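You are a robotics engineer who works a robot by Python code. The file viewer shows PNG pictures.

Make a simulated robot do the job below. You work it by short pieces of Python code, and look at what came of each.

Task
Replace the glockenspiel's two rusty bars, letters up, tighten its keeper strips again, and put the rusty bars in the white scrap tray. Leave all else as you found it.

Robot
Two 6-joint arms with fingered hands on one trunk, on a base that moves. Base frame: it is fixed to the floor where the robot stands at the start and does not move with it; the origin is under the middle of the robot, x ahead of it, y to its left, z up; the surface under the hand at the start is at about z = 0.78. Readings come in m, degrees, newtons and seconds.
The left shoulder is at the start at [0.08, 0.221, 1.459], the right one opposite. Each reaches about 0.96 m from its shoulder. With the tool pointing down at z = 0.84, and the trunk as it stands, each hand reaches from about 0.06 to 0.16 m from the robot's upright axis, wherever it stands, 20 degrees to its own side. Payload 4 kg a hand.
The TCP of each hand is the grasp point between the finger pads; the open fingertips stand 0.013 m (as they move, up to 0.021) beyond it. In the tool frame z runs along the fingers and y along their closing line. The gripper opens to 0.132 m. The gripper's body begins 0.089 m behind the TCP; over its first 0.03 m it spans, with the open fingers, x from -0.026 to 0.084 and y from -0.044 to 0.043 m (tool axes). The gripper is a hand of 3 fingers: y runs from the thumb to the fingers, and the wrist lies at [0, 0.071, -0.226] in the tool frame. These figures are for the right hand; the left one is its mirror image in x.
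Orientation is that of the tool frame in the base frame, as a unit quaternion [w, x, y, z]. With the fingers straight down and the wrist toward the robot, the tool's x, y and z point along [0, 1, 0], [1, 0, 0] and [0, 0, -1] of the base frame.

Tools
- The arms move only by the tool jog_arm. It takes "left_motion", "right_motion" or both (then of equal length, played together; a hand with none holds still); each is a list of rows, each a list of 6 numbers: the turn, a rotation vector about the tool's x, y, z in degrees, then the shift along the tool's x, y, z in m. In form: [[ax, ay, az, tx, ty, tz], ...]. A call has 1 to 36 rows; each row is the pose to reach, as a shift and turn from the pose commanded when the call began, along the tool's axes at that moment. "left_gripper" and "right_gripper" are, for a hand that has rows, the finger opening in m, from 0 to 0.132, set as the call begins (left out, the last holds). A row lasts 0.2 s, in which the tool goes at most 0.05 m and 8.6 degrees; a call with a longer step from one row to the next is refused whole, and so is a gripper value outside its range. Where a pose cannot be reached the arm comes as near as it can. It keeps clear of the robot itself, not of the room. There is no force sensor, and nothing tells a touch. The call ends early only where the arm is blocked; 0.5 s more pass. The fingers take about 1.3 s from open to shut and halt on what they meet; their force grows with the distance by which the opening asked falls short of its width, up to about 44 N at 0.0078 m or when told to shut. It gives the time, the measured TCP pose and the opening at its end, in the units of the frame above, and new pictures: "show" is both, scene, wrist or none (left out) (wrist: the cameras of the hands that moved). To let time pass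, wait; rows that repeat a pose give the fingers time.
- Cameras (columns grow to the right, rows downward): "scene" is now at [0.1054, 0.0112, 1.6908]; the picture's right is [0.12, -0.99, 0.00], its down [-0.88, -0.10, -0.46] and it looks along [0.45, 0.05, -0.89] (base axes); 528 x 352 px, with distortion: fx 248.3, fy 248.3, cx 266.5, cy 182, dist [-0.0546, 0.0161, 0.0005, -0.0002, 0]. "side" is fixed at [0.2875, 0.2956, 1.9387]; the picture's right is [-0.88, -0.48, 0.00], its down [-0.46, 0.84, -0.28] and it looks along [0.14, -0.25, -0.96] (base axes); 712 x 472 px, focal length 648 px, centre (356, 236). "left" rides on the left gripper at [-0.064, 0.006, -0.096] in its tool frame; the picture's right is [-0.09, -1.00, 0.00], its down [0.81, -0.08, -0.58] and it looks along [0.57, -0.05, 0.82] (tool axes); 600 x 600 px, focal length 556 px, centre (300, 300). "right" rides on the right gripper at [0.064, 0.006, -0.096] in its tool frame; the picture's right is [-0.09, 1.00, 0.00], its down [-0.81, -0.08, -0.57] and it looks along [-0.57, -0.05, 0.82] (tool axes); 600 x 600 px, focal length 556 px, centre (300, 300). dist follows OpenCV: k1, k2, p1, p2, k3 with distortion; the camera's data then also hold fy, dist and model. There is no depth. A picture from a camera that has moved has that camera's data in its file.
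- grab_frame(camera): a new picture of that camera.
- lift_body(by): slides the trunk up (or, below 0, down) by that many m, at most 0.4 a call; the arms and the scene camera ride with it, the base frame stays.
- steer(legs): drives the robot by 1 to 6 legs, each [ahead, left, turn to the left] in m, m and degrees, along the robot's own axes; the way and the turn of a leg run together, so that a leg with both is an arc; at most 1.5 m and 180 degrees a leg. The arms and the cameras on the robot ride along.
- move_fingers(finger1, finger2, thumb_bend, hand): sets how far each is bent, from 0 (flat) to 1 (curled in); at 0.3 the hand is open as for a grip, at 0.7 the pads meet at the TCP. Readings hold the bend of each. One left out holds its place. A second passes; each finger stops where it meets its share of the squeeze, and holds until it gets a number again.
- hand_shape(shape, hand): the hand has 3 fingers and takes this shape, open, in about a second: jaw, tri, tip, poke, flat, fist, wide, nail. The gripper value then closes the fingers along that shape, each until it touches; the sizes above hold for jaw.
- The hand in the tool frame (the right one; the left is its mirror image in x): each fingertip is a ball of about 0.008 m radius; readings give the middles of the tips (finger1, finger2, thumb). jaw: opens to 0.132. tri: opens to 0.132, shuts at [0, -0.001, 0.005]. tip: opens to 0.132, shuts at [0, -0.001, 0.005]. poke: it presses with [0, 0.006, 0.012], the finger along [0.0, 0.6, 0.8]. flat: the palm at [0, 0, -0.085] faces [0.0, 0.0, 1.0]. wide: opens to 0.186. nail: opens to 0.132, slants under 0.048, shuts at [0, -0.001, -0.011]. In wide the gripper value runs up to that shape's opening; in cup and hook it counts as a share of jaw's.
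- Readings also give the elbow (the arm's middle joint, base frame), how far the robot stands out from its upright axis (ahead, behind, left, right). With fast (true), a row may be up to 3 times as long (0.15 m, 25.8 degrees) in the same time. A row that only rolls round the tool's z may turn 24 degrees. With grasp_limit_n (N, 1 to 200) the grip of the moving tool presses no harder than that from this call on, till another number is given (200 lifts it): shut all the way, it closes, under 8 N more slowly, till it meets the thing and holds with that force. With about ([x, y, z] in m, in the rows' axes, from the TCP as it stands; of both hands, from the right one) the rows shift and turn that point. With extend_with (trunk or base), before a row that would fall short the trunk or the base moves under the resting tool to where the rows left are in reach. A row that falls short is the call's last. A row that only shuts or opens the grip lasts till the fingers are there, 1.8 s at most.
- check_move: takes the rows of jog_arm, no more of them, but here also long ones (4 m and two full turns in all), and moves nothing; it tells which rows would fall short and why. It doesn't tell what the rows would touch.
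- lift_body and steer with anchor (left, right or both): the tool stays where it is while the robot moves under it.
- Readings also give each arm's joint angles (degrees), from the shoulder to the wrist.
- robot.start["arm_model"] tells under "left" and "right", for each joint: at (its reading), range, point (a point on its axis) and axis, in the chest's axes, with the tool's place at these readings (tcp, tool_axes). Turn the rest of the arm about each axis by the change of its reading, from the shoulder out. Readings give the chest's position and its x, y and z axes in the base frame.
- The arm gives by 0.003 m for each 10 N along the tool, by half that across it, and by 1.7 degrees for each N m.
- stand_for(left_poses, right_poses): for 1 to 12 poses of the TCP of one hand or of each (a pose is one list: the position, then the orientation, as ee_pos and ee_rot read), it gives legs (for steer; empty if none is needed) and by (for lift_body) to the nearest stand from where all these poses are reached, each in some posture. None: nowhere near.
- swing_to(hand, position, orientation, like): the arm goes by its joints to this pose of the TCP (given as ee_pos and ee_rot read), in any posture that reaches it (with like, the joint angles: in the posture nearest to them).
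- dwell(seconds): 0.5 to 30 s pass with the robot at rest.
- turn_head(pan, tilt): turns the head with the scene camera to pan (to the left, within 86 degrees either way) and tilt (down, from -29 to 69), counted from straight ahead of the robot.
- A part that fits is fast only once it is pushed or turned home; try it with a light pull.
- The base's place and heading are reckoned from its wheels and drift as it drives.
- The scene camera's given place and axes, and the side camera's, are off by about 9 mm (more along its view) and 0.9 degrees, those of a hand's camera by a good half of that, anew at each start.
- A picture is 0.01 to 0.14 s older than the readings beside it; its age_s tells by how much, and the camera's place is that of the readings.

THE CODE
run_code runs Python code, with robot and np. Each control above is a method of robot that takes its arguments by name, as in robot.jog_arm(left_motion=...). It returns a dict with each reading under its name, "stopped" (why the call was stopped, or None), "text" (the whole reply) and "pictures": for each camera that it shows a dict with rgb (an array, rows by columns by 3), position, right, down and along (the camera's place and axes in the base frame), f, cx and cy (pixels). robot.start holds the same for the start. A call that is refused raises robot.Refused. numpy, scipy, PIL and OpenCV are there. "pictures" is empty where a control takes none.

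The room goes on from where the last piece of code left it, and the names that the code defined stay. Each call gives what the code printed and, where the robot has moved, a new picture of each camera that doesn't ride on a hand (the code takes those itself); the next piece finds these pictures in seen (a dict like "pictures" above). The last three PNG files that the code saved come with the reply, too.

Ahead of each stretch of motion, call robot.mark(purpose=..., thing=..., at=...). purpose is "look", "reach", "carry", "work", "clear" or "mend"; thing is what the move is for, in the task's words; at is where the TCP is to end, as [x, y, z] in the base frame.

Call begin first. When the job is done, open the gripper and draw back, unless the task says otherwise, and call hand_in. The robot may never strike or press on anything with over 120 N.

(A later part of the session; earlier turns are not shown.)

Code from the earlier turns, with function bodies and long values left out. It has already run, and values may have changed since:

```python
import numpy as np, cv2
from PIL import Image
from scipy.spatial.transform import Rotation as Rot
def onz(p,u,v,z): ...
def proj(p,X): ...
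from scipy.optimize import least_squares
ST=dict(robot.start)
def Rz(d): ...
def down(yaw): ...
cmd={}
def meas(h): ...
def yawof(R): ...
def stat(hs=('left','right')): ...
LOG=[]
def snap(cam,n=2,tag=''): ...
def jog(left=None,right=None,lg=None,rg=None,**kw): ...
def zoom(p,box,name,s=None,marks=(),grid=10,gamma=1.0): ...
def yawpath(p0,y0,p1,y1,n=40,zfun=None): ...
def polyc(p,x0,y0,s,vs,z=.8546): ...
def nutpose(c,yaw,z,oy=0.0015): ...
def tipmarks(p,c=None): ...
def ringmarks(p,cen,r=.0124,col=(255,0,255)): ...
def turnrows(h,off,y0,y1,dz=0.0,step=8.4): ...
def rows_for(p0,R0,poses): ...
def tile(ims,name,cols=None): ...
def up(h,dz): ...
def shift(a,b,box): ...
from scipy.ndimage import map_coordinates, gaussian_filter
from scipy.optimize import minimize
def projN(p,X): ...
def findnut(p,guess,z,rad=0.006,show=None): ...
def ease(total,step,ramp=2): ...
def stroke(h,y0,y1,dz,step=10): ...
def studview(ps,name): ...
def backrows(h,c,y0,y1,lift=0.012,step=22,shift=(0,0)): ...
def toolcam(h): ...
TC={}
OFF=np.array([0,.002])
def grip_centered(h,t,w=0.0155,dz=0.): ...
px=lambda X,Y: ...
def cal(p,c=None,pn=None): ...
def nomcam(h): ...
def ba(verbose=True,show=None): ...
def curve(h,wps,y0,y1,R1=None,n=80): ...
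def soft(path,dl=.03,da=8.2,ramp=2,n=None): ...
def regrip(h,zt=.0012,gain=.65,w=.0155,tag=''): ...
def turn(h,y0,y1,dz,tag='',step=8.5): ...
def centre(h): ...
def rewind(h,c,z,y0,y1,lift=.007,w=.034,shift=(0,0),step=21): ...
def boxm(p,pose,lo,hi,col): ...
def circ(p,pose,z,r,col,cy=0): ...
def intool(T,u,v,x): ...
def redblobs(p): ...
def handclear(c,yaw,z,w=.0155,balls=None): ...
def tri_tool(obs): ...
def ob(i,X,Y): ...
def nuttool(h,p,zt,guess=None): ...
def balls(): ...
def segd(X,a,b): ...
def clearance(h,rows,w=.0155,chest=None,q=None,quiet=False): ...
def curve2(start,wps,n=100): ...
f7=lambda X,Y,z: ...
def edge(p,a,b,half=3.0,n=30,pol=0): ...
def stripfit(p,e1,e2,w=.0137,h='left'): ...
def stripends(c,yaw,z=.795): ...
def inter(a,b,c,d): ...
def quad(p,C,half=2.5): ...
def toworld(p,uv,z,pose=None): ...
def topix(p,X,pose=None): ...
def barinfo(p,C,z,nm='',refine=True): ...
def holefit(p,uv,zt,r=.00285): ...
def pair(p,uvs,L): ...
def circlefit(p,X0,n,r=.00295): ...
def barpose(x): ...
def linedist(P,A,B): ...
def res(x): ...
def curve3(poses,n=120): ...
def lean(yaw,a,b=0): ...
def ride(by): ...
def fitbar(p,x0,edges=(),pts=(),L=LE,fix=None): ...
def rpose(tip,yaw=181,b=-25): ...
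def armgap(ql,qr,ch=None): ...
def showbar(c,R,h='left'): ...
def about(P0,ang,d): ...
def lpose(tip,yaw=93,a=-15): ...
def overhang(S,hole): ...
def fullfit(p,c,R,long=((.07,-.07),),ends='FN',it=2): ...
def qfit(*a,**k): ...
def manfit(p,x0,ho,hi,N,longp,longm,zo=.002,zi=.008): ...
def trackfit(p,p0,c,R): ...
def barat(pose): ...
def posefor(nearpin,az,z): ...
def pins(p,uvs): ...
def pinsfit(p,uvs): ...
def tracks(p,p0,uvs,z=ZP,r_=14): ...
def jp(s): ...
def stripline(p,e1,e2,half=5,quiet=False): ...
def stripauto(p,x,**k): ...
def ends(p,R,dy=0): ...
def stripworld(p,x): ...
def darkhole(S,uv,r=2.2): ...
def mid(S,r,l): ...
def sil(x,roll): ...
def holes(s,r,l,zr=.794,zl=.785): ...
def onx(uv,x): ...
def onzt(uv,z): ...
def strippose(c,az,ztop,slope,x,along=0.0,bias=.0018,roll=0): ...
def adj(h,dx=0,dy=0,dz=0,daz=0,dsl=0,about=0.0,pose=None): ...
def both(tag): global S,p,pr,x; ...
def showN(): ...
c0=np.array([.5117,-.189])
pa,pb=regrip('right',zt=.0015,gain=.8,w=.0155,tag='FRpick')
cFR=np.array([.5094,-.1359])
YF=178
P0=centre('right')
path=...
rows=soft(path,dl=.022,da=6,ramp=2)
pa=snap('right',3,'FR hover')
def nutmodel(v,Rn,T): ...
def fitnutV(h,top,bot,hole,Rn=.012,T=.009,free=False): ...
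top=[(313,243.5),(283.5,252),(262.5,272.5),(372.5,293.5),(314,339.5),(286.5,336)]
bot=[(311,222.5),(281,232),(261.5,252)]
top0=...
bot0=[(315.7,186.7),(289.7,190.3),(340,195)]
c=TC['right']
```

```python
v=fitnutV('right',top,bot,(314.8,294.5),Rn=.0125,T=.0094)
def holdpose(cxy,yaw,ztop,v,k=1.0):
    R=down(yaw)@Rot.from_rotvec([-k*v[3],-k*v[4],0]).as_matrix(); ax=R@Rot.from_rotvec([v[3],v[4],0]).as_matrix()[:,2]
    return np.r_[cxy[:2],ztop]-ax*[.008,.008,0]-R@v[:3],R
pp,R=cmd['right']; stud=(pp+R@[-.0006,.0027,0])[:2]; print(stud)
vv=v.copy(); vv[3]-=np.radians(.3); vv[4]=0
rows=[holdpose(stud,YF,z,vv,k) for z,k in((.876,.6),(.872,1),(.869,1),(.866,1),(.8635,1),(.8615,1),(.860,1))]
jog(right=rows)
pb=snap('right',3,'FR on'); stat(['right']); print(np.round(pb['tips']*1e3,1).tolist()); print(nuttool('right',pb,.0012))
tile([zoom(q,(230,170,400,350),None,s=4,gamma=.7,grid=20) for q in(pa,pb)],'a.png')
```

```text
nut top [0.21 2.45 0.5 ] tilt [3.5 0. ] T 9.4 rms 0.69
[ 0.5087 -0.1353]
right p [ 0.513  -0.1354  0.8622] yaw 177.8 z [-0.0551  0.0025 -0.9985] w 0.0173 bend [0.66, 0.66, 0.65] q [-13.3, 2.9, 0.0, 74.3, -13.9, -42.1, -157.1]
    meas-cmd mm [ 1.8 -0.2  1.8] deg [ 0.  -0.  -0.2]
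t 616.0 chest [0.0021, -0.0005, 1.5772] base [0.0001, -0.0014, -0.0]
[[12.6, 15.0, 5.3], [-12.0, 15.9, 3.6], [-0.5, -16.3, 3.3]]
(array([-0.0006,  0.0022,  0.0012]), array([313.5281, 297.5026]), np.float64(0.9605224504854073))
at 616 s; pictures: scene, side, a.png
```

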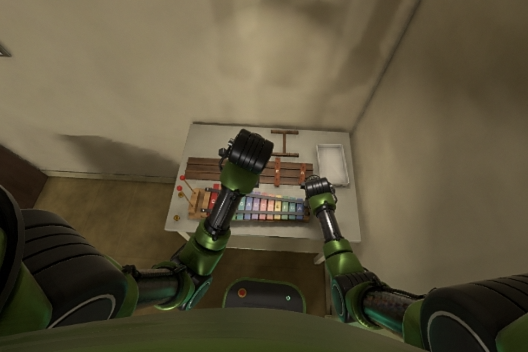

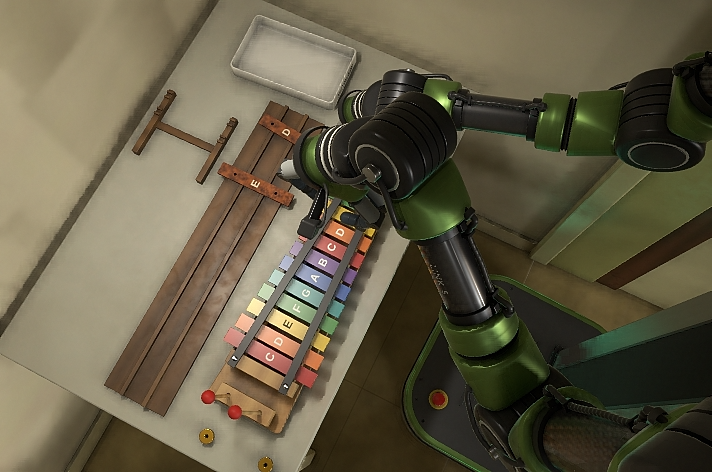

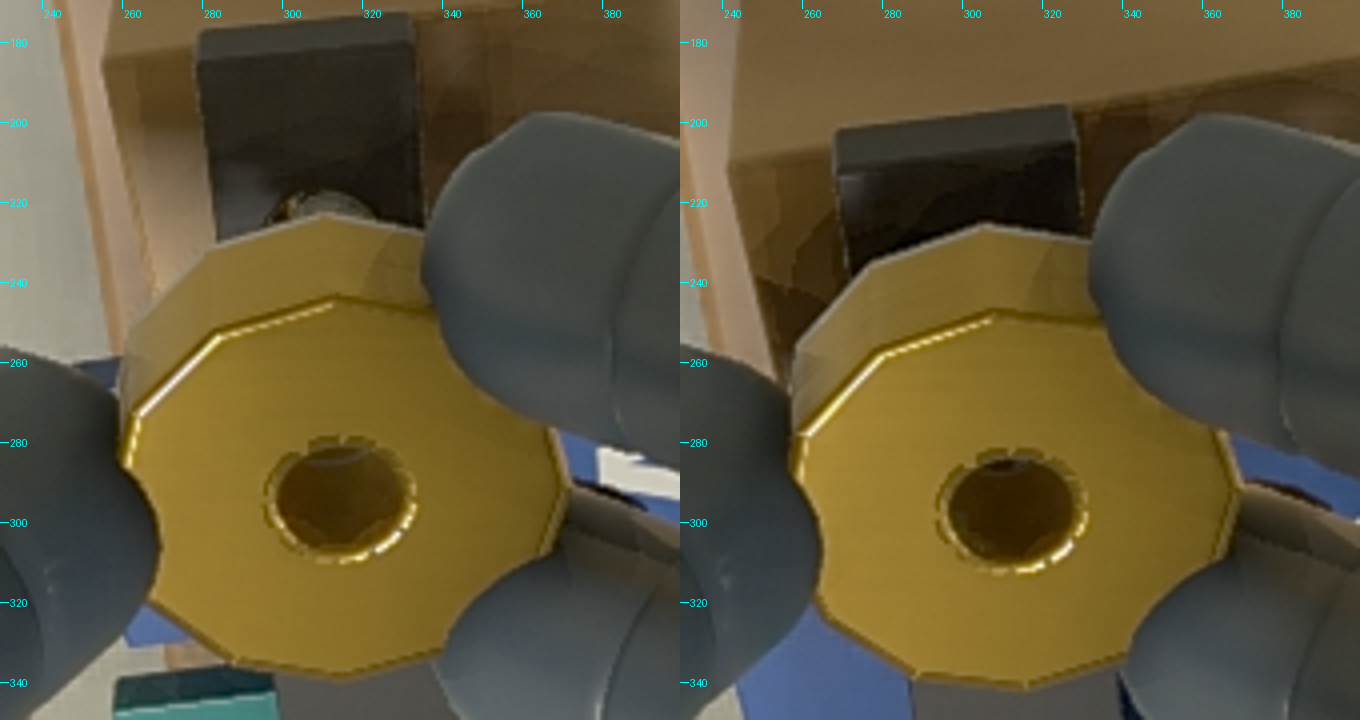

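```python
def spin(h,cxy,dyaw,dz,step=9.3,ramp=0):
    pp,R=cmd[h]; c=np.r_[cxy[:2],pp[2]]; n=int(np.ceil(abs(dyaw)/step-1e-9)); out=[]
    for s_ in np.linspace(0,1,n+1)[1:]:
        Q=Rz(dyaw*s_); out.append((c+Q@(pp-c)+[0,0,dz*s_],Q@R))
    return out
robot.mark(purpose='work',thing='far right thumb nut',at=[.5087,-.1353,.8577])
rows=spin('right',stud,-333,-.0006)
try:
    jog(right=rows)
except robot.Refused as e:
    print('refused',e); jog(right=spin('right',stud,-305,-.0006,step=8.5))
pc=snap('right',3,'FR t1'); stat(['right']); print(np.round(pc['tips']*1e3,1).tolist()); print(nuttool('right',pc,.0012))
tile([zoom(q,(230,170,400,350),None,s=4,gamma=.7,grid=20) for q in(pb,pc)],'a.png')
```

```text
right p [ 0.5129 -0.1333  0.8604] yaw -155.1 z [-0.0517 -0.0215 -0.9984] w 0.0183 bend [0.66, 0.66, 0.65] q [-9.5, 3.2, 0.0, 73.8, 13.9, -41.9, 157.3]
    meas-cmd mm [2.  0.7 0.6] deg [ 0.1  0.1 -0.2]
t 623.7 chest [0.0023, -0.0013, 1.5771] base [0.0001, -0.0014, -0.0]
[[12.6, 15.0, 5.3], [-11.7, 16.1, 4.1], [0.2, -15.2, 3.7]]
(array([-0.001 ,  0.0025,  0.0012]), array([314.9799, 298.9088]), np.float64(0.9229395992429357))
at 624 s; pictures: scene, side, a.png
```

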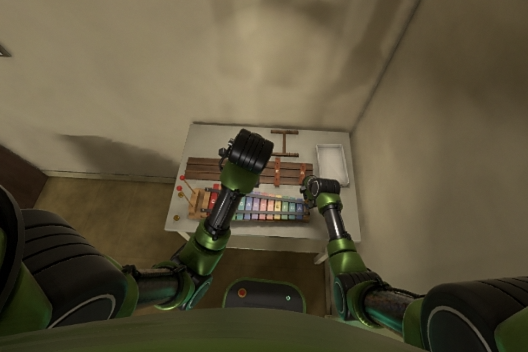

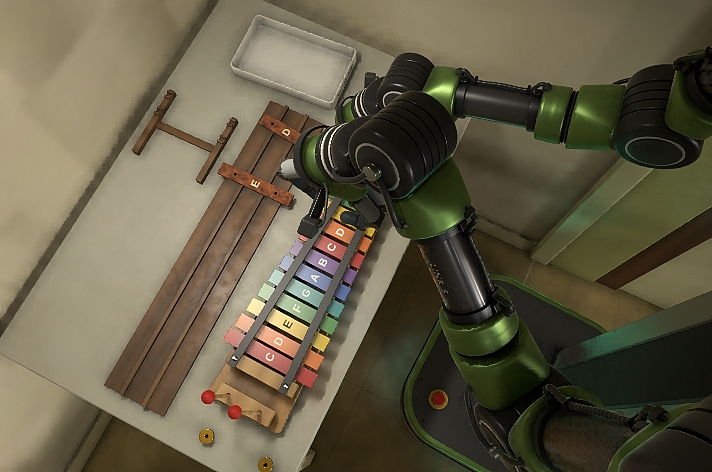

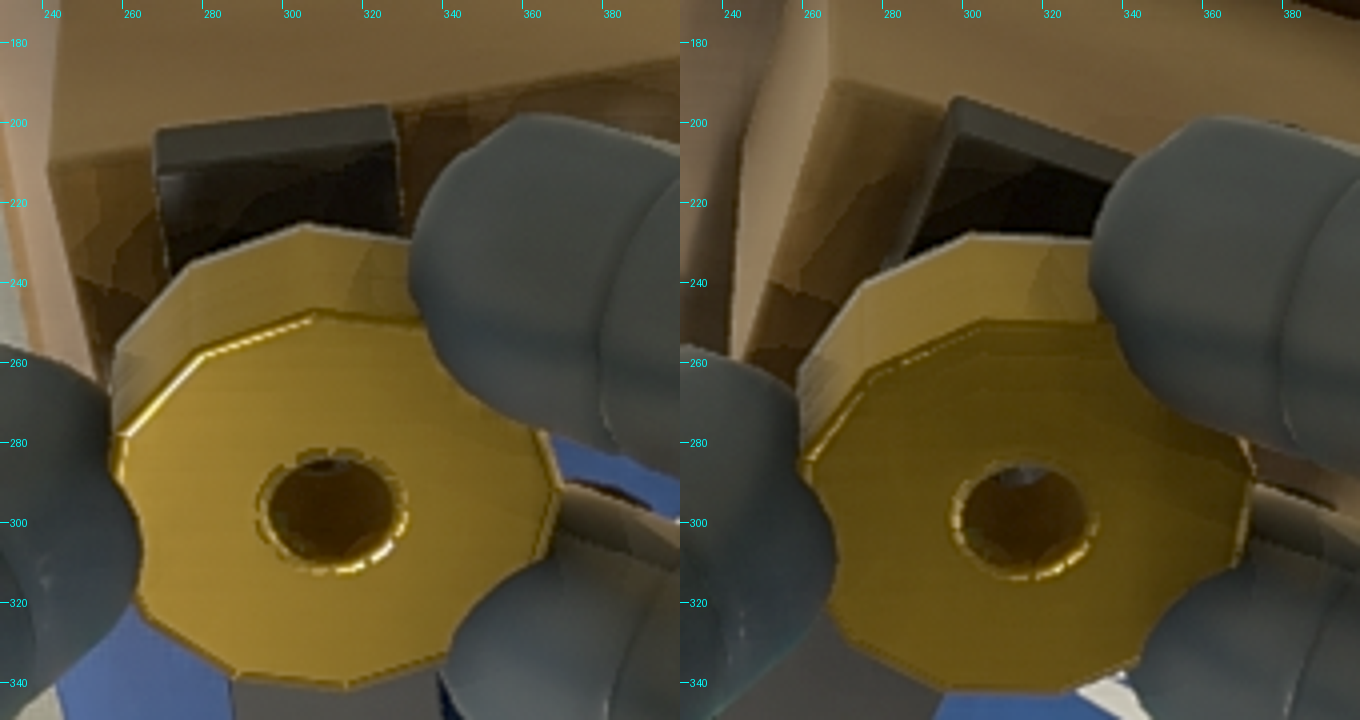

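```python
def studoff(h,p,show=False):
    t,uv,s_=nuttool(h,p,.0012); im=p['rgb'].astype(float)
    vs=np.arange(-14,13,.25); prof=np.mean([map_coordinates(im[...,2]/(im[...,0]+8),[uv[1]+vs,np.full_like(vs,uv[0]+du)],order=1) for du in(-4,-3,-2,-1,0,1,2)],0)
    g=np.gradient(gaussian_filter(prof,2)); k=np.argmin(g); return round(float(vs[k]),1),round(float(-g[k]),3)
print([ (LOG[i]['tag'],studoff('right',LOG[i])) for i in(41,42,45,48,51,53)],studoff('right',pb),studoff('right',pc))
cc=np.array([.5092,-.1356])
pics=[]
for k,z in((2,.8603),(3,.8594)):
    rewind('right',cc,z,-155,178,lift=.007,w=.034)
    a_,b_=regrip('right',tag='FRt%d'%k); cc=centre('right')[:2]
    c_=turn('right',178,-155,-.0009,tag='FRt%d'%k); print(studoff('right',b_),studoff('right',c_)); pics+=[b_,c_]
stat(['right'])
tile([zoom(q,(230,190,400,360),None,s=3,gamma=.7,grid=20) for q in pics],'a.png',2)
```

```text
[('FR1b', (-0.8, 0.068)), ('FR1c', (-0.5, 0.092)), ('FR2c', (-3.5, 0.099)), ('FR3c', (-6.2, 0.09)), ('FR4c', (-7.8, 0.083)), ('FR5b', (-8.8, 0.045))] (-13.0, 0.028) (-8.2, 0.046)
FRt2 seen [-1.5  4. ] -> held [-1.   1.6] w 0.0192 centre [ 0.5079 -0.1346  0.8603]
FRt2 turned -333 held [-0.9  1.7] tips y [ 13.6  14.4 -16.3] t 639.2
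(-7.8, 0.092) (-6.2, 0.08)
FRt3 seen [-0.   1.1] -> held [-0.2  1.6] w 0.0187 centre [ 0.5085 -0.1346  0.8594]
FRt3 turned -333 held [-1.   1.6] tips y [ 15.   15.2 -16.3] t 654.2
(-5.8, 0.097) (-3.8, 0.075)
right p [ 0.5115 -0.1337  0.8599] yaw -155.2 z [ 0.0015  0.0061 -1.    ] w 0.0182 bend [0.67, 0.66, 0.64] q [-8.8, 1.3, 0.0, 75.2, 17.0, -38.6, 154.3]
    meas-cmd mm [1.2 0.1 1.4] deg [ 0.4 -0.1 -0.2]
t 654.2 chest [0.0025, -0.001, 1.5753] base [0.0001, -0.0014, -0.0]
at 654 s; pictures: scene, side, a.png
```

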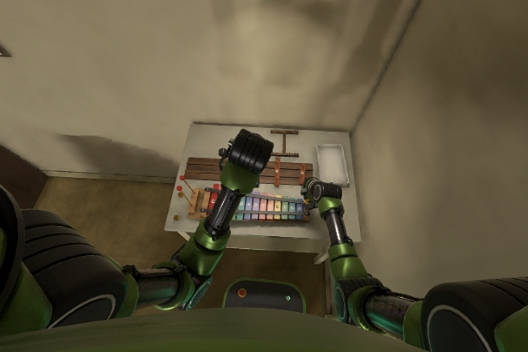

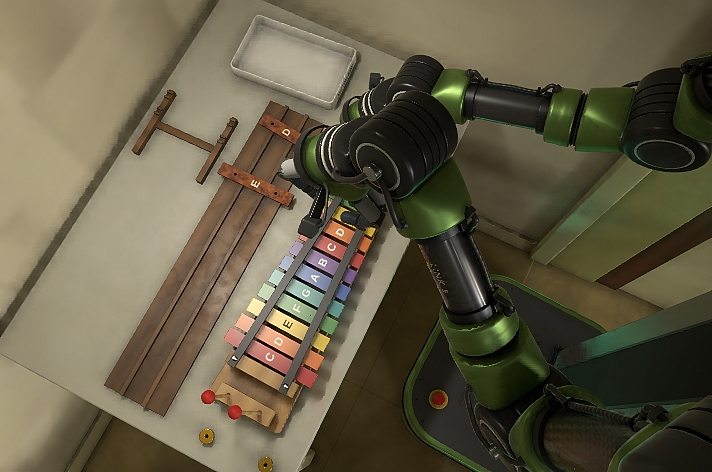

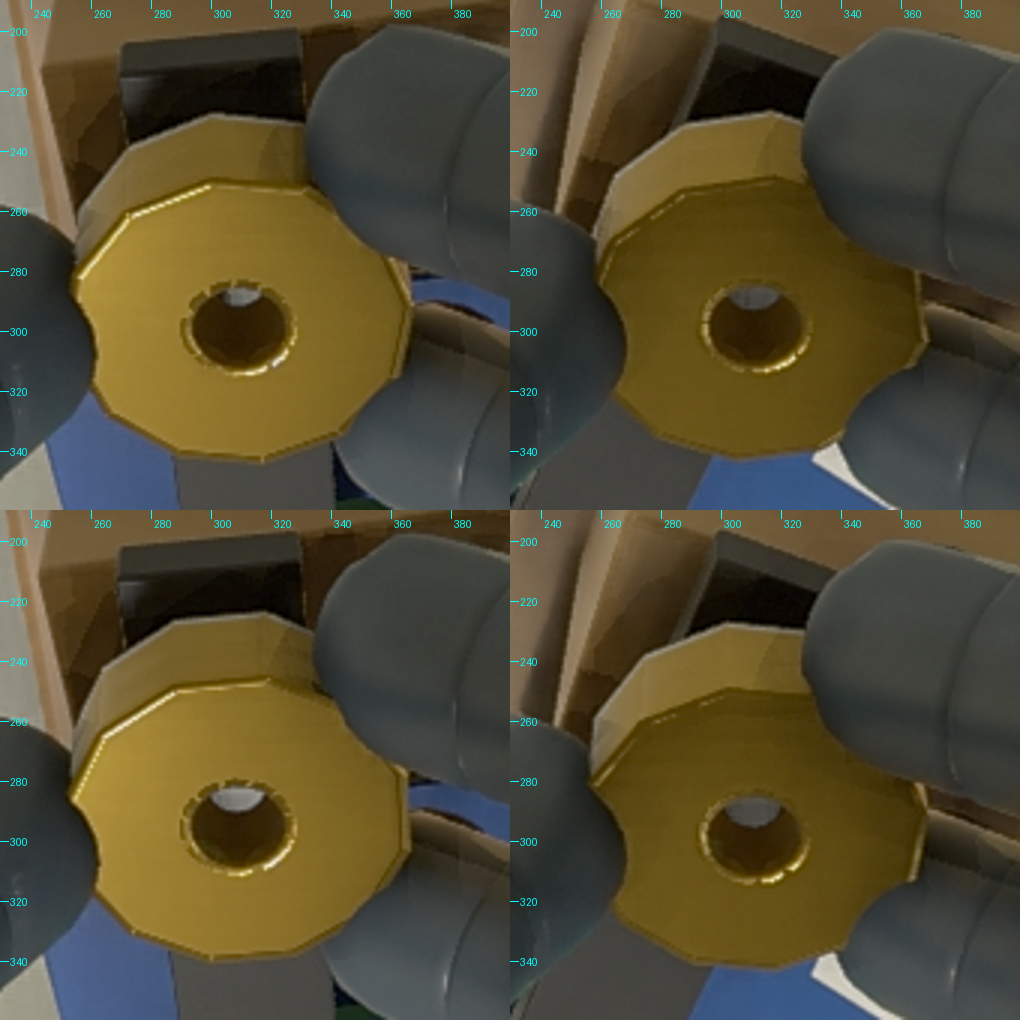

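```python
def nutphase(h,p,show=None):
    c=TC[h]; sx=1 if h=='right' else -1
    t,uv,s_=nuttool(h,p,.0012); I=np.log(gaussian_filter(p['rgb'].astype(float),(.6,.6,0))+12)
    th=np.radians(np.r_[np.linspace(-58,12,36),np.linspace(168,232,33)])
    U=np.c_[sx*np.cos(th),np.sin(th),0*th]
    def pts(u,dr):
        X=onz(c,*(uv+u[:2]),u[2]*1e-3); r=.0125*np.cos(np.pi/12)/np.cos((th-np.radians(u[3]))%(np.pi/6)-np.pi/12)
        return projN(c,X+U*(r+dr)[:,None])
    def f(u):
        A,B=[np.stack([map_coordinates(I[...,i],pts(u,d).T[::-1],order=1) for i in range(3)],1) for d in(-.0002,.0002)]
        return -np.sqrt(np.linalg.norm(A-B,axis=1)).mean()+.004*(u[0]**2+(u[1]+.5)**2)
    best=sorted((f([0,dv,z,ph]),dv,z,ph) for ph in range(0,30,3) for z in(-2,-1,0,1,2,3) for dv in(-1.5,-.5,.5))[:4]
    s=min((minimize(f,[0,b[1],b[2],b[3]],method='Nelder-Mead',options=dict(initial_simplex=np.array([0,b[1],b[2],b[3]])+np.r_[np.zeros((1,4)),np.diag([.5,.5,.5,2])],xatol=.03,fatol=1e-4)) for b in best),key=lambda s:s.fun)
    if show is not None: show.append(zoom(p,(230,190,400,360),None,s=3,gamma=.7,grid=0,marks=pts(s.x,0)[::2]))
    # phase in the world, counted like yaw (counter-clockwise from above), modulo 30
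    rel=(-sx*s.x[3])%30
    return dict(rel=round(rel,1),world=round((rel+yawof(p['tcp'][1]))%30,1),z=round(s.x[2],1),q=round(-s.fun,2))
rewind('right',cc,.8585,-155,178,lift=.007,w=.034)
a_,b_=regrip('right',tag='FRt4'); cc=centre('right')[:2]
c_=turn('right',178,-155,-.0009,tag='FRt4'); print(studoff('right',b_),studoff('right',c_)); pics+=[b_,c_]
sh=[]
for q in pics: print(q['tag'],nutphase('right',q,sh))
for q in LOG[-12:]:
    if q['tag'].endswith('a') and q['cam']=='right': print(q['tag'],nutphase('right',q))
for i in(39,41): print('orig',nutphase('right',LOG[i]),studoff('right',LOG[i]))
tile(sh,'a.png',3); stat(['right'])
```

```text
FRt4 seen [0.1 2.3] -> held [-0.4  2.1] w 0.0204 centre [ 0.5083 -0.1347  0.8585]
FRt4 turned -333 held [-1.1  1.6] tips y [ 13.7  15.4 -15.4] t 669.2
(-2.8, 0.091) (-1.2, 0.08)
FRt2b {'rel': np.float64(3.7), 'world': np.float64(1.6), 'z': np.float64(2.0), 'q': np.float64(0.99)}
FRt2c {'rel': np.float64(19.1), 'world': np.float64(13.7), 'z': np.float64(1.7), 'q': np.float64(0.87)}
FRt3b {'rel': np.float64(14.9), 'world': np.float64(13.0), 'z': np.float64(2.4), 'q': np.float64(0.99)}
FRt3c {'rel': np.float64(3.0), 'world': np.float64(27.8), 'z': np.float64(2.0), 'q': np.float64(0.87)}
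FRt4b {'rel': np.float64(0.7), 'world': np.float64(28.6), 'z': np.float64(2.3), 'q': np.float64(0.99)}
FRt4c {'rel': np.float64(18.2), 'world': np.float64(13.2), 'z': np.float64(1.7), 'q': np.float64(0.87)}
FRt2a {'rel': np.float64(2.3), 'world': np.float64(0.2), 'z': np.float64(2.4), 'q': np.float64(0.98)}
FRt3a {'rel': np.float64(15.2), 'world': np.float64(13.2), 'z': np.float64(3.0), 'q': np.float64(0.99)}
FRt4a {'rel': np.float64(0.5), 'world': np.float64(28.2), 'z': np.float64(3.5), 'q': np.float64(0.99)}
orig {'rel': np.float64(21.9), 'world': np.float64(1.8), 'z': np.float64(2.0), 'q': np.float64(0.94)} (-0.8, 0.075)
orig {'rel': np.float64(21.7), 'world': np.float64(1.6), 'z': np.float64(1.4), 'q': np.float64(0.95)} (-0.8, 0.068)
right p [ 0.5116 -0.134   0.8582] yaw -155.0 z [-0.0034  0.0022 -1.    ] w 0.0198 bend [0.67, 0.67, 0.64] q [-8.9, 1.4, 0.0, 75.0, 16.6, -38.7, 154.5]
    meas-cmd mm [ 1.5 -0.2  0.6] deg [0.1 0.2 0. ]
t 669.2 chest [0.0028, -0.0013, 1.5769] base [0.0001, -0.0014, -0.0]
at 669 s; pictures: scene, side, a.png
```

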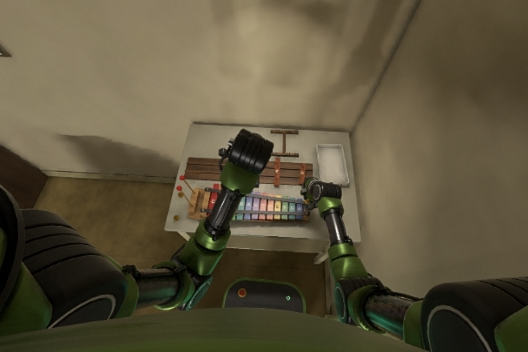

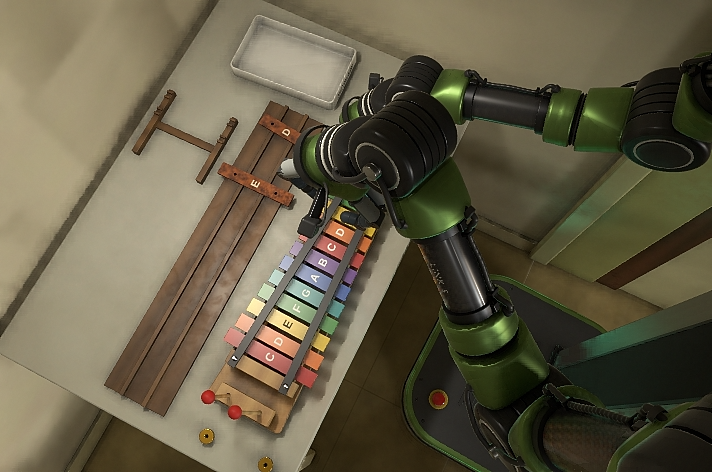

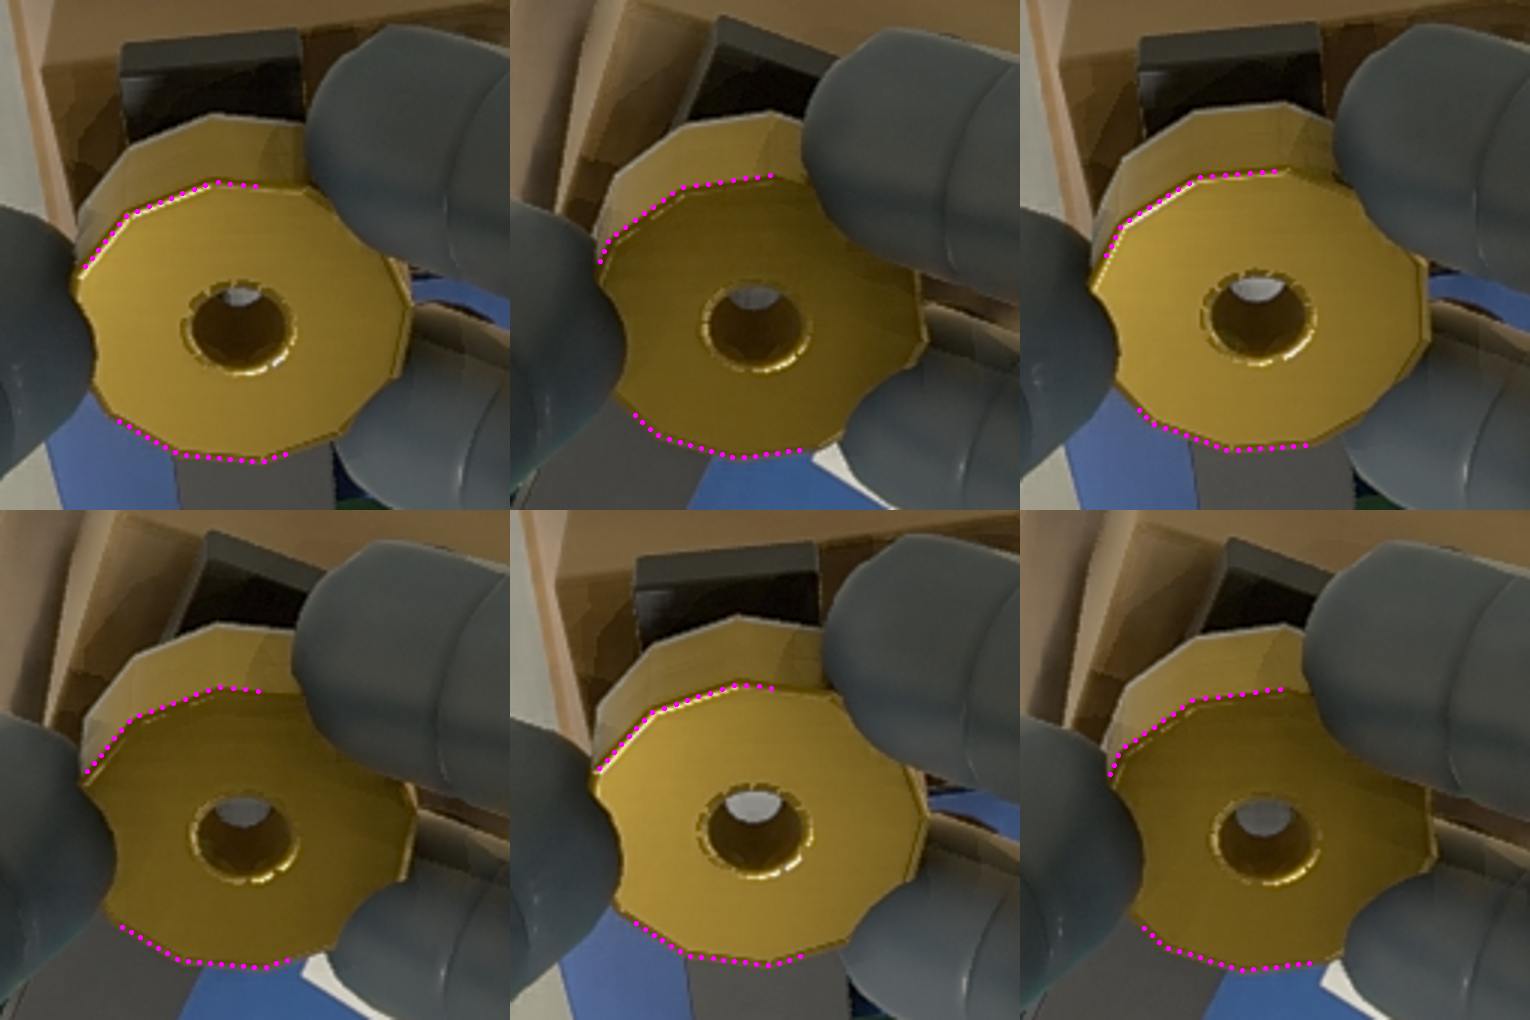

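```python
def snug(h,y0,ymin,first=90,step=45,tag='',dz=-1/360e3):
    p0=LOG[-1]; ph=nutphase(h,p0); y=y0; out=[p0]; stall=0
    print('start',ph['world'],studoff(h,p0))
    while y>ymin+1:
        d=min(first if y==y0 else step,y-ymin)
        jog(**{h:turnrows(h,OFF,y,y-d,dz*d*(0 if stall else 1),8.5)}); y-=d
        q=snap(h,tag=tag+'s%d'%len(out)); out.append(q); n=nutphase(h,q)
        moved=(ph['world']-n['world'])%30; exp=(.95*d)%30
        pp,R=meas(h); lag=np.degrees(Rot.from_matrix(R@cmd[h][1].T).as_rotvec())[2]
        print('yaw',y,'hand',d,'nut moved mod30 %.1f (free %.1f)'%(moved,exp),n,studoff(h,q),'lag %.1f'%lag,'w',ST[h+'_grip_width'],np.round(q['tips']*1e3).astype(int).tolist(),np.round(nuttool(h,q,.0012)[0][:2]*1e3,1))
        ph=n
        if abs((moved-exp+15)%30-15)>5.5: break
    return y,out
rewind('right',cc,.8577,-155,178,lift=.007,w=.034)
a_,b_=regrip('right',w=.0147,tag='FRt5'); cc=centre('right')[:2]
yy,out=snug('right',178,-155,first=78,step=46,tag='FRt5')
tile([zoom(q,(200,170,430,380),None,s=2,gamma=.7,grid=0) for q in out],'a.png',4)
```

```text
FRt5 seen [1.1 1.4] -> held [-0.5  1.8] w 0.02 centre [ 0.5087 -0.1354  0.8577]
start 12.6 (-1.0, 0.096)
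yaw 100 hand 78 nut moved mod30 1.5 (free 14.1) {'rel': np.float64(1.0), 'world': np.float64(11.1), 'z': np.float64(2.7), 'q': np.float64(0.97)} (-2.0, 0.106) lag 0.1 w 0.0188 [[12, 14, 4], [-12, 16, 3], [0, -15, 2]] [-1.9  1.6]
at 679 s; pictures: scene, side, a.png
```

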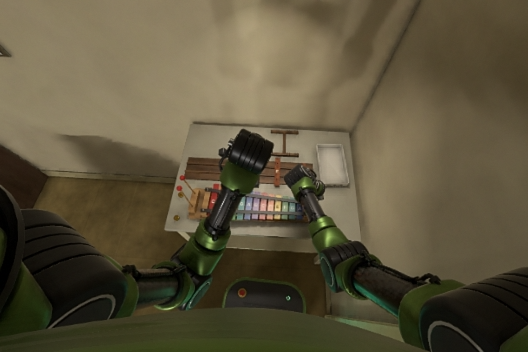

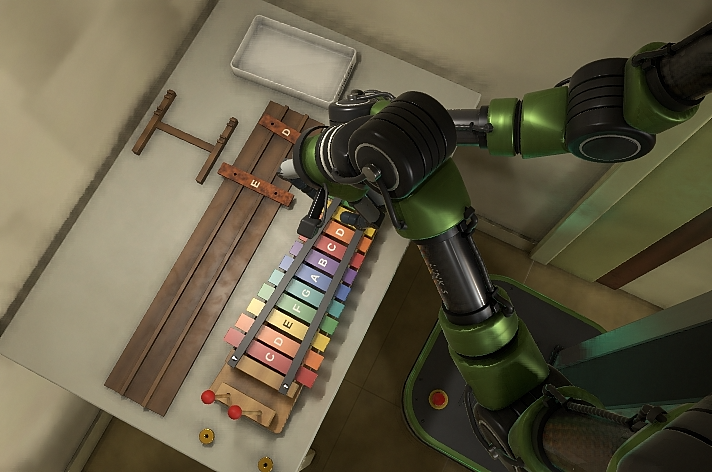

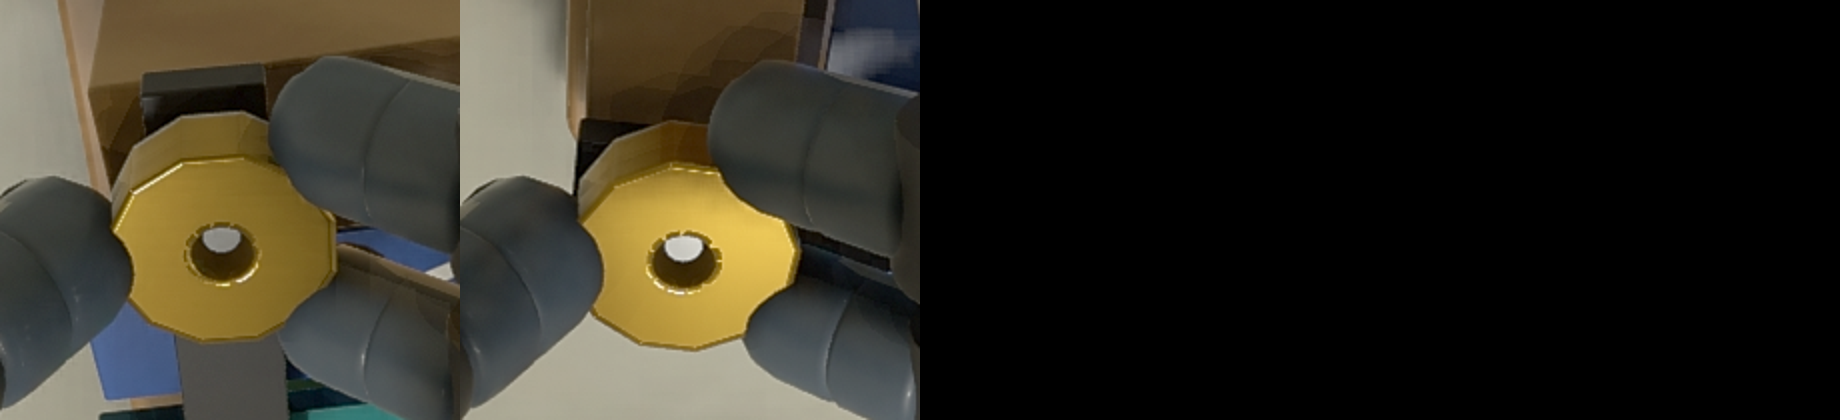

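```python
def step(h,y,d,tag='',dz=0.0):
    p0=[q for q in LOG if q['cam']==h][-1]; ph=nutphase(h,p0)
    jog(**{h:turnrows(h,OFF,y,y-d,dz,8.5)})
    q=snap(h,tag=tag); n=nutphase(h,q); moved=(ph['world']-n['world'])%30
    pp,R=meas(h); lag=np.degrees(Rot.from_matrix(R@cmd[h][1].T).as_rotvec())[2]
    print('yaw',y-d,'hand',d,'nut moved mod30 %.1f (free %.1f)'%(moved,d%30),'world %.1f z %.1f q %.2f'%(n['world'],n['z'],n['q']),studoff(h,q),'lag %.1f'%lag,'w',ST[h+'_grip_width'],np.round(q['tips']*1e3).astype(int).tolist(),np.round(nuttool(h,q,.0012)[0][:2]*1e3,1))
    return y-d,abs((moved-d+15)%30-15),q
for k in range(4):
    yy,err,q=step('right',yy,45,'FRt5s',dz=-.00012); out.append(q)
    if err>5: break
tile([zoom(q,(200,170,430,380),None,s=2,gamma=.7,grid=0) for q in out],'a.png',3)
```

```text
yaw 55 hand 45 nut moved mod30 14.7 (free 15.0) world 26.4 z 0.5 q 0.90 (-1.0, 0.045) lag -0.2 w 0.0186 [[12, 14, 4], [-12, 15, 4], [0, -15, 2]] [-1.4  1.6]
yaw 10 hand 45 nut moved mod30 14.0 (free 15.0) world 12.4 z 2.1 q 0.87 (0.0, 0.07) lag 0.1 w 0.018 [[11, 13, 4], [-12, 15, 4], [0, -15, 2]] [-0.8  0.9]
yaw -35 hand 45 nut moved mod30 12.9 (free 15.0) world 29.5 z 2.1 q 0.93 (0.0, 0.07) lag 0.2 w 0.0183 [[11, 13, 4], [-12, 15, 4], [0, -15, 2]] [-1.1  1.1]
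yaw -80 hand 45 nut moved mod30 2.9 (free 15.0) world 26.6 z 4.1 q 1.05 (1.0, 0.069) lag 0.3 w 0.0187 [[12, 12, 4], [-12, 16, 4], [0, -15, 2]] [-2.1  1.2]
at 686 s; pictures: scene, side, a.png
```

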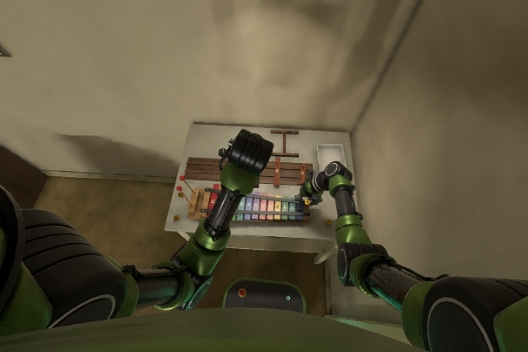

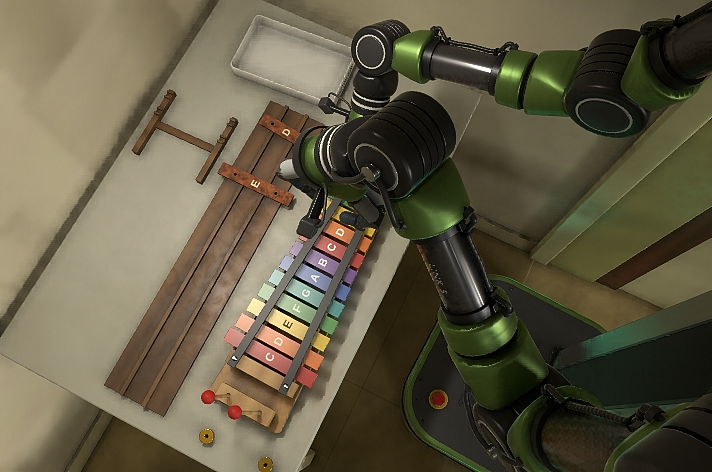

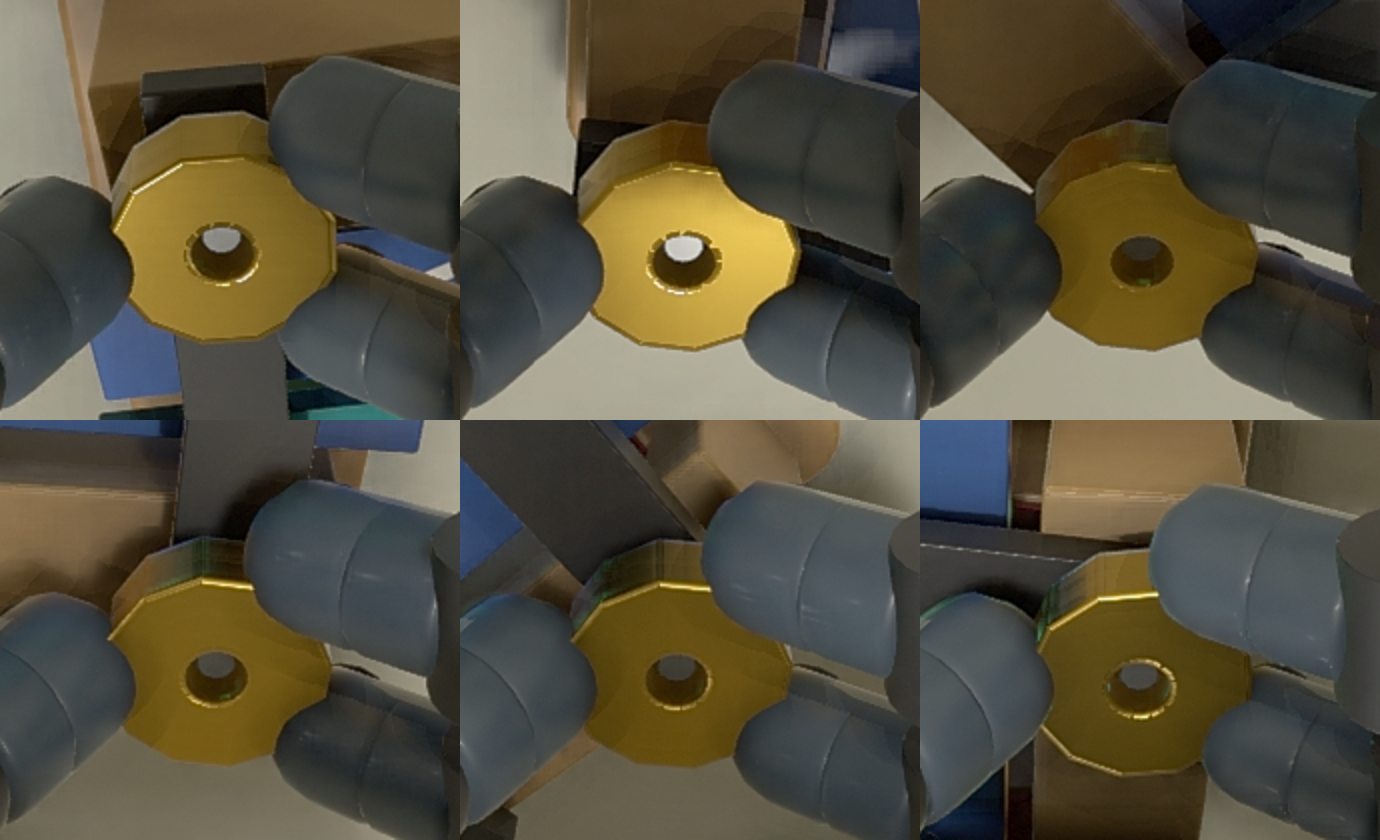

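```python
yy,err,q=step('right',yy,20,'FRt5s'); out.append(q)
tile([zoom(q,(200,170,430,380),None,s=2.5,gamma=.7,grid=0) for q in out[-2:]+[LOG[41]]],'a.png',3)
```

```text
yaw -100 hand 20 nut moved mod30 10.9 (free 20.0) world 15.7 z 4.1 q 0.96 (0.5, 0.063) lag 0.1 w 0.0188 [[12, 10, 4], [-12, 17, 4], [0, -15, 2]] [-3.8  1.4]
at 687 s; pictures: scene, side, a.png
```

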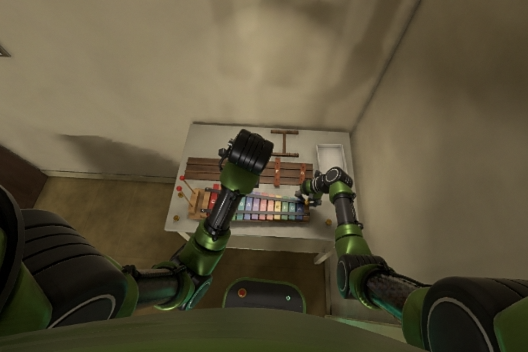

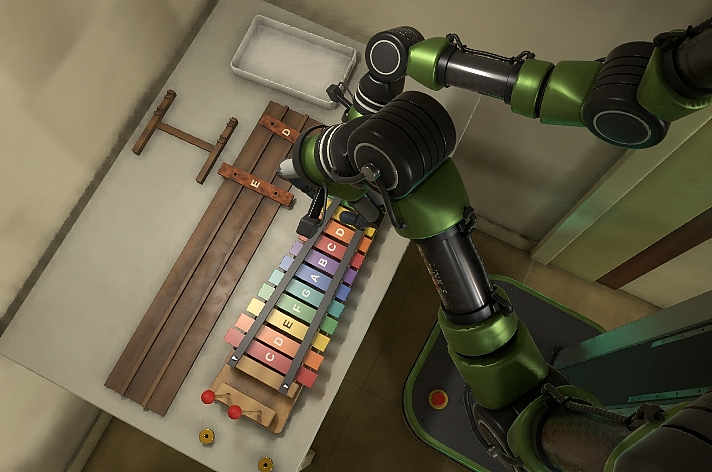

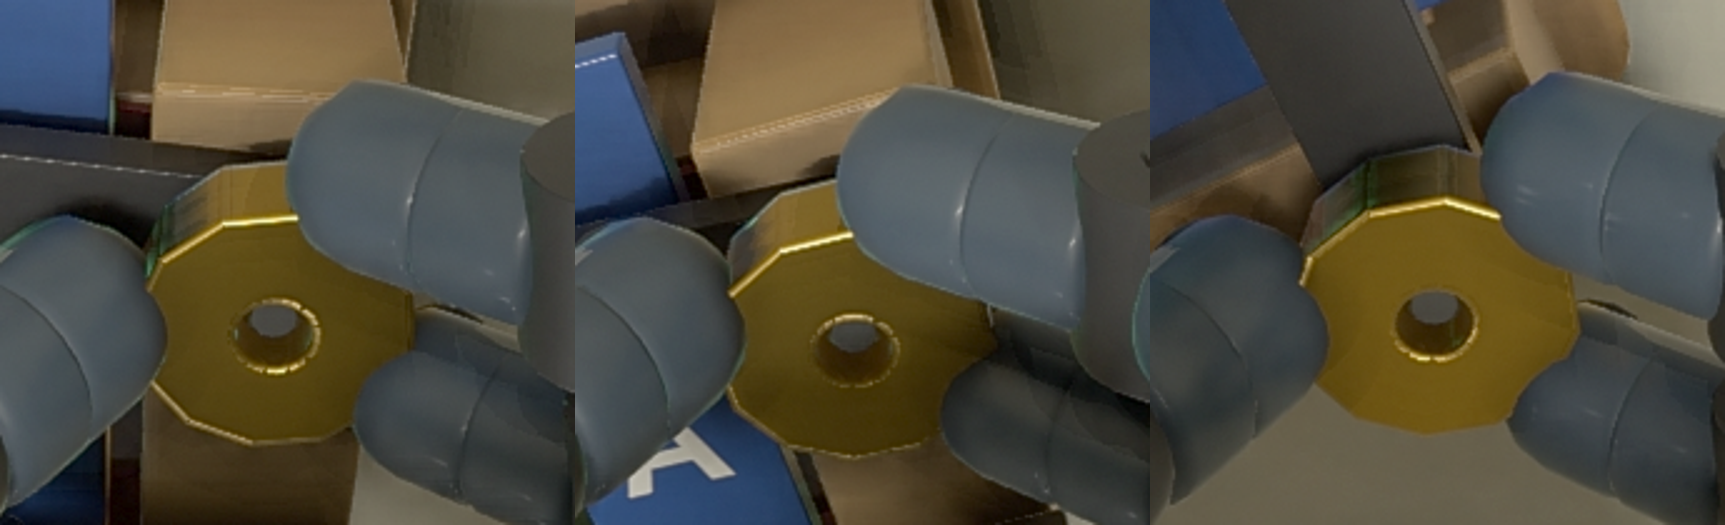

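```python
def series(h,idx):
    prev=None
    for i in idx:
        q=LOG[i]
        if q['cam']!=h: continue
        try: n=nutphase(h,q)
        except Exception as e: print(i,e); continue
        print(i,q['tag'],'yaw %.0f'%yawof(q['cmd'][1]),'world %.1f rel %.1f z %.1f q %.2f'%(n['world'],n['rel'],n['z'],n['q']),studoff(h,q),np.round(nuttool(h,q,.0012)[0][:2]*1e3,1),np.round(q['tips'][:,1]*1e3).astype(int))
series('right',range(39,54)); print(); series('left',range(63,81)); print(); series('left',range(111,124)); print(); series('right',range(6,22))
```

```text
39 FR1a yaw -20 world 1.8 rel 21.9 z 2.0 q 0.94 (-0.8, 0.075) [-2.8  2.8] [ 26  27 -28]
40 FR1a yaw -20 world 1.8 rel 21.9 z 2.0 q 0.94 (-0.8, 0.074) [-2.8  2.8] [ 26  27 -28]
41 FR1b yaw -20 world 1.6 rel 21.7 z 1.4 q 0.95 (-0.8, 0.068) [-1.2  2.1] [ 15  17 -15]
42 FR1c yaw -180 world 19.7 rel 19.7 z 3.6 q 0.99 (-0.5, 0.092) [-0.6  1.7] [ 15  16 -16]
43 FR2a yaw -155 world 20.2 rel 25.0 z 2.9 q 0.86 (-1.2, 0.072) [0.3 1.2] [ 24  25 -26]
44 FR2b yaw -155 world 14.9 rel 19.6 z 0.7 q 0.86 (-1.8, 0.078) [-1.8  1.5] [ 15  14 -16]
45 FR2c yaw -180 world 9.6 rel 9.6 z 2.4 q 1.00 (-3.5, 0.099) [-1.   1.9] [ 15  14 -16]
46 FR3a yaw -155 world 9.9 rel 15.0 z 1.8 q 0.85 (-3.8, 0.079) [-1.6  1.4] [ 24  25 -26]
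47 FR3b yaw -155 world 10.5 rel 15.4 z 0.9 q 0.84 (-4.0, 0.077) [-2.4  1.3] [ 15  16 -16]
48 FR3c yaw -180 world 26.8 rel 26.8 z 2.4 q 1.00 (-6.2, 0.09) [-1.3  1.8] [ 15  14 -16]
49 FR4a yaw -155 world 26.4 rel 1.3 z 1.6 q 0.88 (-6.0, 0.063) [-1.1  2.1] [ 25  25 -26]
50 FR4b yaw -155 world 27.1 rel 1.8 z 0.4 q 0.87 (-6.0, 0.069) [-0.6  1.7] [ 16  16 -16]
51 FR4c yaw -180 world 26.7 rel 27.0 z 1.7 q 0.98 (-7.8, 0.083) [1.4 1.8] [ 16  12 -15]
52 FR5a yaw -155 world 28.1 rel 3.0 z 1.7 q 0.87 (-8.0, 0.049) [-1.2  2.2] [ 25  26 -26]
53 FR5b yaw -155 world 28.5 rel 3.1 z 0.9 q 0.86 (-8.8, 0.045) [-1.6  1.7] [ 14  15 -15]

63 NL0 yaw -72 world 0.8 rel 13.0 z 0.4 q 0.85 (1.0, 0.093) [-1.3  1.1] [ 24  24 -25]
64 NL1a yaw -72 world 0.8 rel 13.0 z 0.4 q 0.85 (0.8, 0.095) [-1.2  1.1] [ 24  24 -25]
65 NL1b yaw -72 world 0.6 rel 12.7 z -0.7 q 0.88 (1.0, 0.097) [-1.4  1.8] [ 16  14 -16]
66 NL1c yaw 20 world 29.2 rel 9.1 z 2.1 q 0.90 (-0.2, 0.065) [-1.1  1.5] [ 15  13 -16]
69 NL1c yaw 105 world 25.2 rel 10.2 z 2.8 q 1.05 (-1.0, 0.077) [-0.9  1.1] [ 14  13 -16]
73  yaw -72 world 24.8 rel 6.9 z 2.5 q 0.77 (-0.5, 0.092) [-1.6  2.2] [ 24  25 -24]
74 NL2a yaw -72 world 24.8 rel 6.9 z 2.5 q 0.77 (-0.2, 0.094) [-1.6  2.2] [ 24  25 -24]
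75 NL2b yaw -72 world 24.4 rel 6.4 z -1.2 q 0.80 (-1.0, 0.095) [0.7 2.2] [ 15  14 -15]
76 NL2c yaw 103 world 18.8 rel 6.0 z 0.2 q 1.06 (-2.5, 0.076) [0.  1.1] [ 15  14 -16]
78 NL3a yaw -78 world 18.5 rel 6.6 z 0.1 q 0.76 (-1.0, 0.092) [-1.2  3.1] [ 22  22 -23]
79 NL3b yaw -78 world 18.8 rel 6.7 z -1.3 q 0.89 (-1.8, 0.105) [0.9 1.6] [ 14  15 -16]
80 NL3c yaw 103 world 19.1 rel 6.0 z -0.3 q 1.05 (-3.5, 0.073) [0.2 1.4] [ 14  15 -16]

111 FL0 yaw -36 world 1.2 rel 7.2 z -1.4 q 0.96 (0.5, 0.058) [0.4 2.2] [ 24  23 -26]
113 FL1a yaw -36 world 1.2 rel 7.2 z -1.4 q 0.96 (0.0, 0.062) [0.5 2.1] [ 24  23 -26]
114 FL1b yaw -36 world 25.5 rel 0.9 z -1.5 q 0.99 (0.0, 0.058) [-1.4  2.4] [ 21  13 -14]
115 FL1c yaw 166 world 9.8 rel 23.6 z 1.9 q 0.98 (-1.2, 0.083) [-1.   2.1] [ 15  13 -14]
117 FL2a yaw -47 world 9.2 rel 26.4 z -0.2 q 1.07 (-1.5, 0.057) [-0.5  2.1] [ 22  22 -24]
118 FL2b yaw -47 world 11.7 rel 28.9 z -0.4 q 1.09 (-1.5, 0.057) [-0.4  2.4] [ 16  15 -14]
119 FL2c yaw 166 world 17.4 rel 1.5 z 2.6 q 0.96 (-2.8, 0.076) [-0.1  2.2] [ 15  14 -14]
121 FL3a yaw -47 world 16.5 rel 3.4 z 0.4 q 1.05 (-2.0, 0.033) [-1.4  1.8] [ 23  23 -23]
122 FL3b yaw -47 world 19.7 rel 6.5 z -0.2 q 1.08 (-13.0, 0.038) [0.7 2.3] [ 15  16 -16]
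123 FL3c yaw 166 world 1.1 rel 15.2 z 2.7 q 0.97 (-4.5, 0.08) [0.1 2.1] [ 14  16 -15]

6 R2b yaw -150 world 12.2 rel 12.1 z 0.9 q 0.37 (11.2, 0.039) [2.5 5.3] [ 15  15 -11]
7 R2c yaw -150 world 12.2 rel 11.9 z 1.2 q 0.37 (11.0, 0.038) [2.4 5.1] [ 26  24 -27]
8 R3 yaw -150 world 0.6 rel 0.8 z 4.4 q 0.79 (-0.2, 0.081) [-0.7  2.3] [ 26  24 -27]
9 R4 yaw -150 world 4.0 rel 4.2 z 3.3 q 0.78 (-0.5, 0.076) [-1.1  2.3] [ 14  18 -15]
10 R5 yaw -80 world 14.9 rel 4.8 z 4.5 q 1.11 (0.5, 0.071) [-1.1  2.5] [ 14  18 -14]
12 R6 yaw 150 world 5.1 rel 5.1 z 3.9 q 1.13 (-1.2, 0.096) [-1.   1.8] [ 11  15 -14]
14 R7 yaw 150 world 5.5 rel 5.5 z 4.7 q 1.13 (-0.5, 0.11) [-0.4  2. ] [ 13  15 -14]
15 R8 yaw -150 world 4.3 rel 4.5 z 2.6 q 0.89 (-2.2, 0.066) [0.9 0.5] [ 26  24 -27]
16 R9 yaw -150 world 4.6 rel 4.7 z 3.9 q 0.90 (-2.2, 0.063) [1.3 0.6] [ 14  14 -17]
17 R10 yaw 150 world 25.7 rel 26.0 z 3.4 q 1.08 (-2.5, 0.112) [4.  1.5] [ 16   8 -15]
19 s3a yaw -150 world 26.5 rel 26.7 z 0.5 q 0.81 (-5.0, 0.056) [-2.3  2.1] [ 25  25 -27]
20 s3b yaw -150 world 26.4 rel 26.5 z 0.6 q 0.76 (-5.2, 0.046) [-2.9  2.6] [ 15  16 -14]
21 s3c yaw 150 world 11.1 rel 11.2 z 2.8 q 0.54 (-8.8, 0.072) [-7.6  2.7] [ -4  16 -10]
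at 687 s; pictures: none, as the robot has not moved
```

```python
robot.mark(purpose='clear',thing='far right thumb nut',at=list(cmd['right'][0]+[0,0,.02]))
jog(right=[cmd['right']]*3,rg=.034)
q=snap('right',3,'FR final'); print(nutphase('right',q),studoff('right',q),np.round(nuttool('right',q,.0012)[0]*1e3,1)); stat(['right'])
zoom(q,(200,170,430,380),'a.png',s=3,gamma=.7,grid=0)
```

```text
{'rel': np.float64(26.4), 'world': np.float64(16.3), 'z': np.float64(4.8), 'q': np.float64(1.0)} (1.5, 0.076) [-1.5  1.4  1.2]
right p [ 0.5121 -0.1324  0.858 ] yaw -100.1 z [ 0.0002  0.002  -1.    ] w 0.0337 bend [0.6, 0.6, 0.6] q [-2.4, 9.3, 0.0, 65.3, 42.0, -70.2, 89.3]
    meas-cmd mm [3.1 1.1 1. ] deg [ 0.1 -0.  -0.1]
t 689.7 chest [0.0024, -0.0015, 1.5764] base [0.0001, -0.0014, -0.0]
at 690 s; pictures: scene, side, a.png
```

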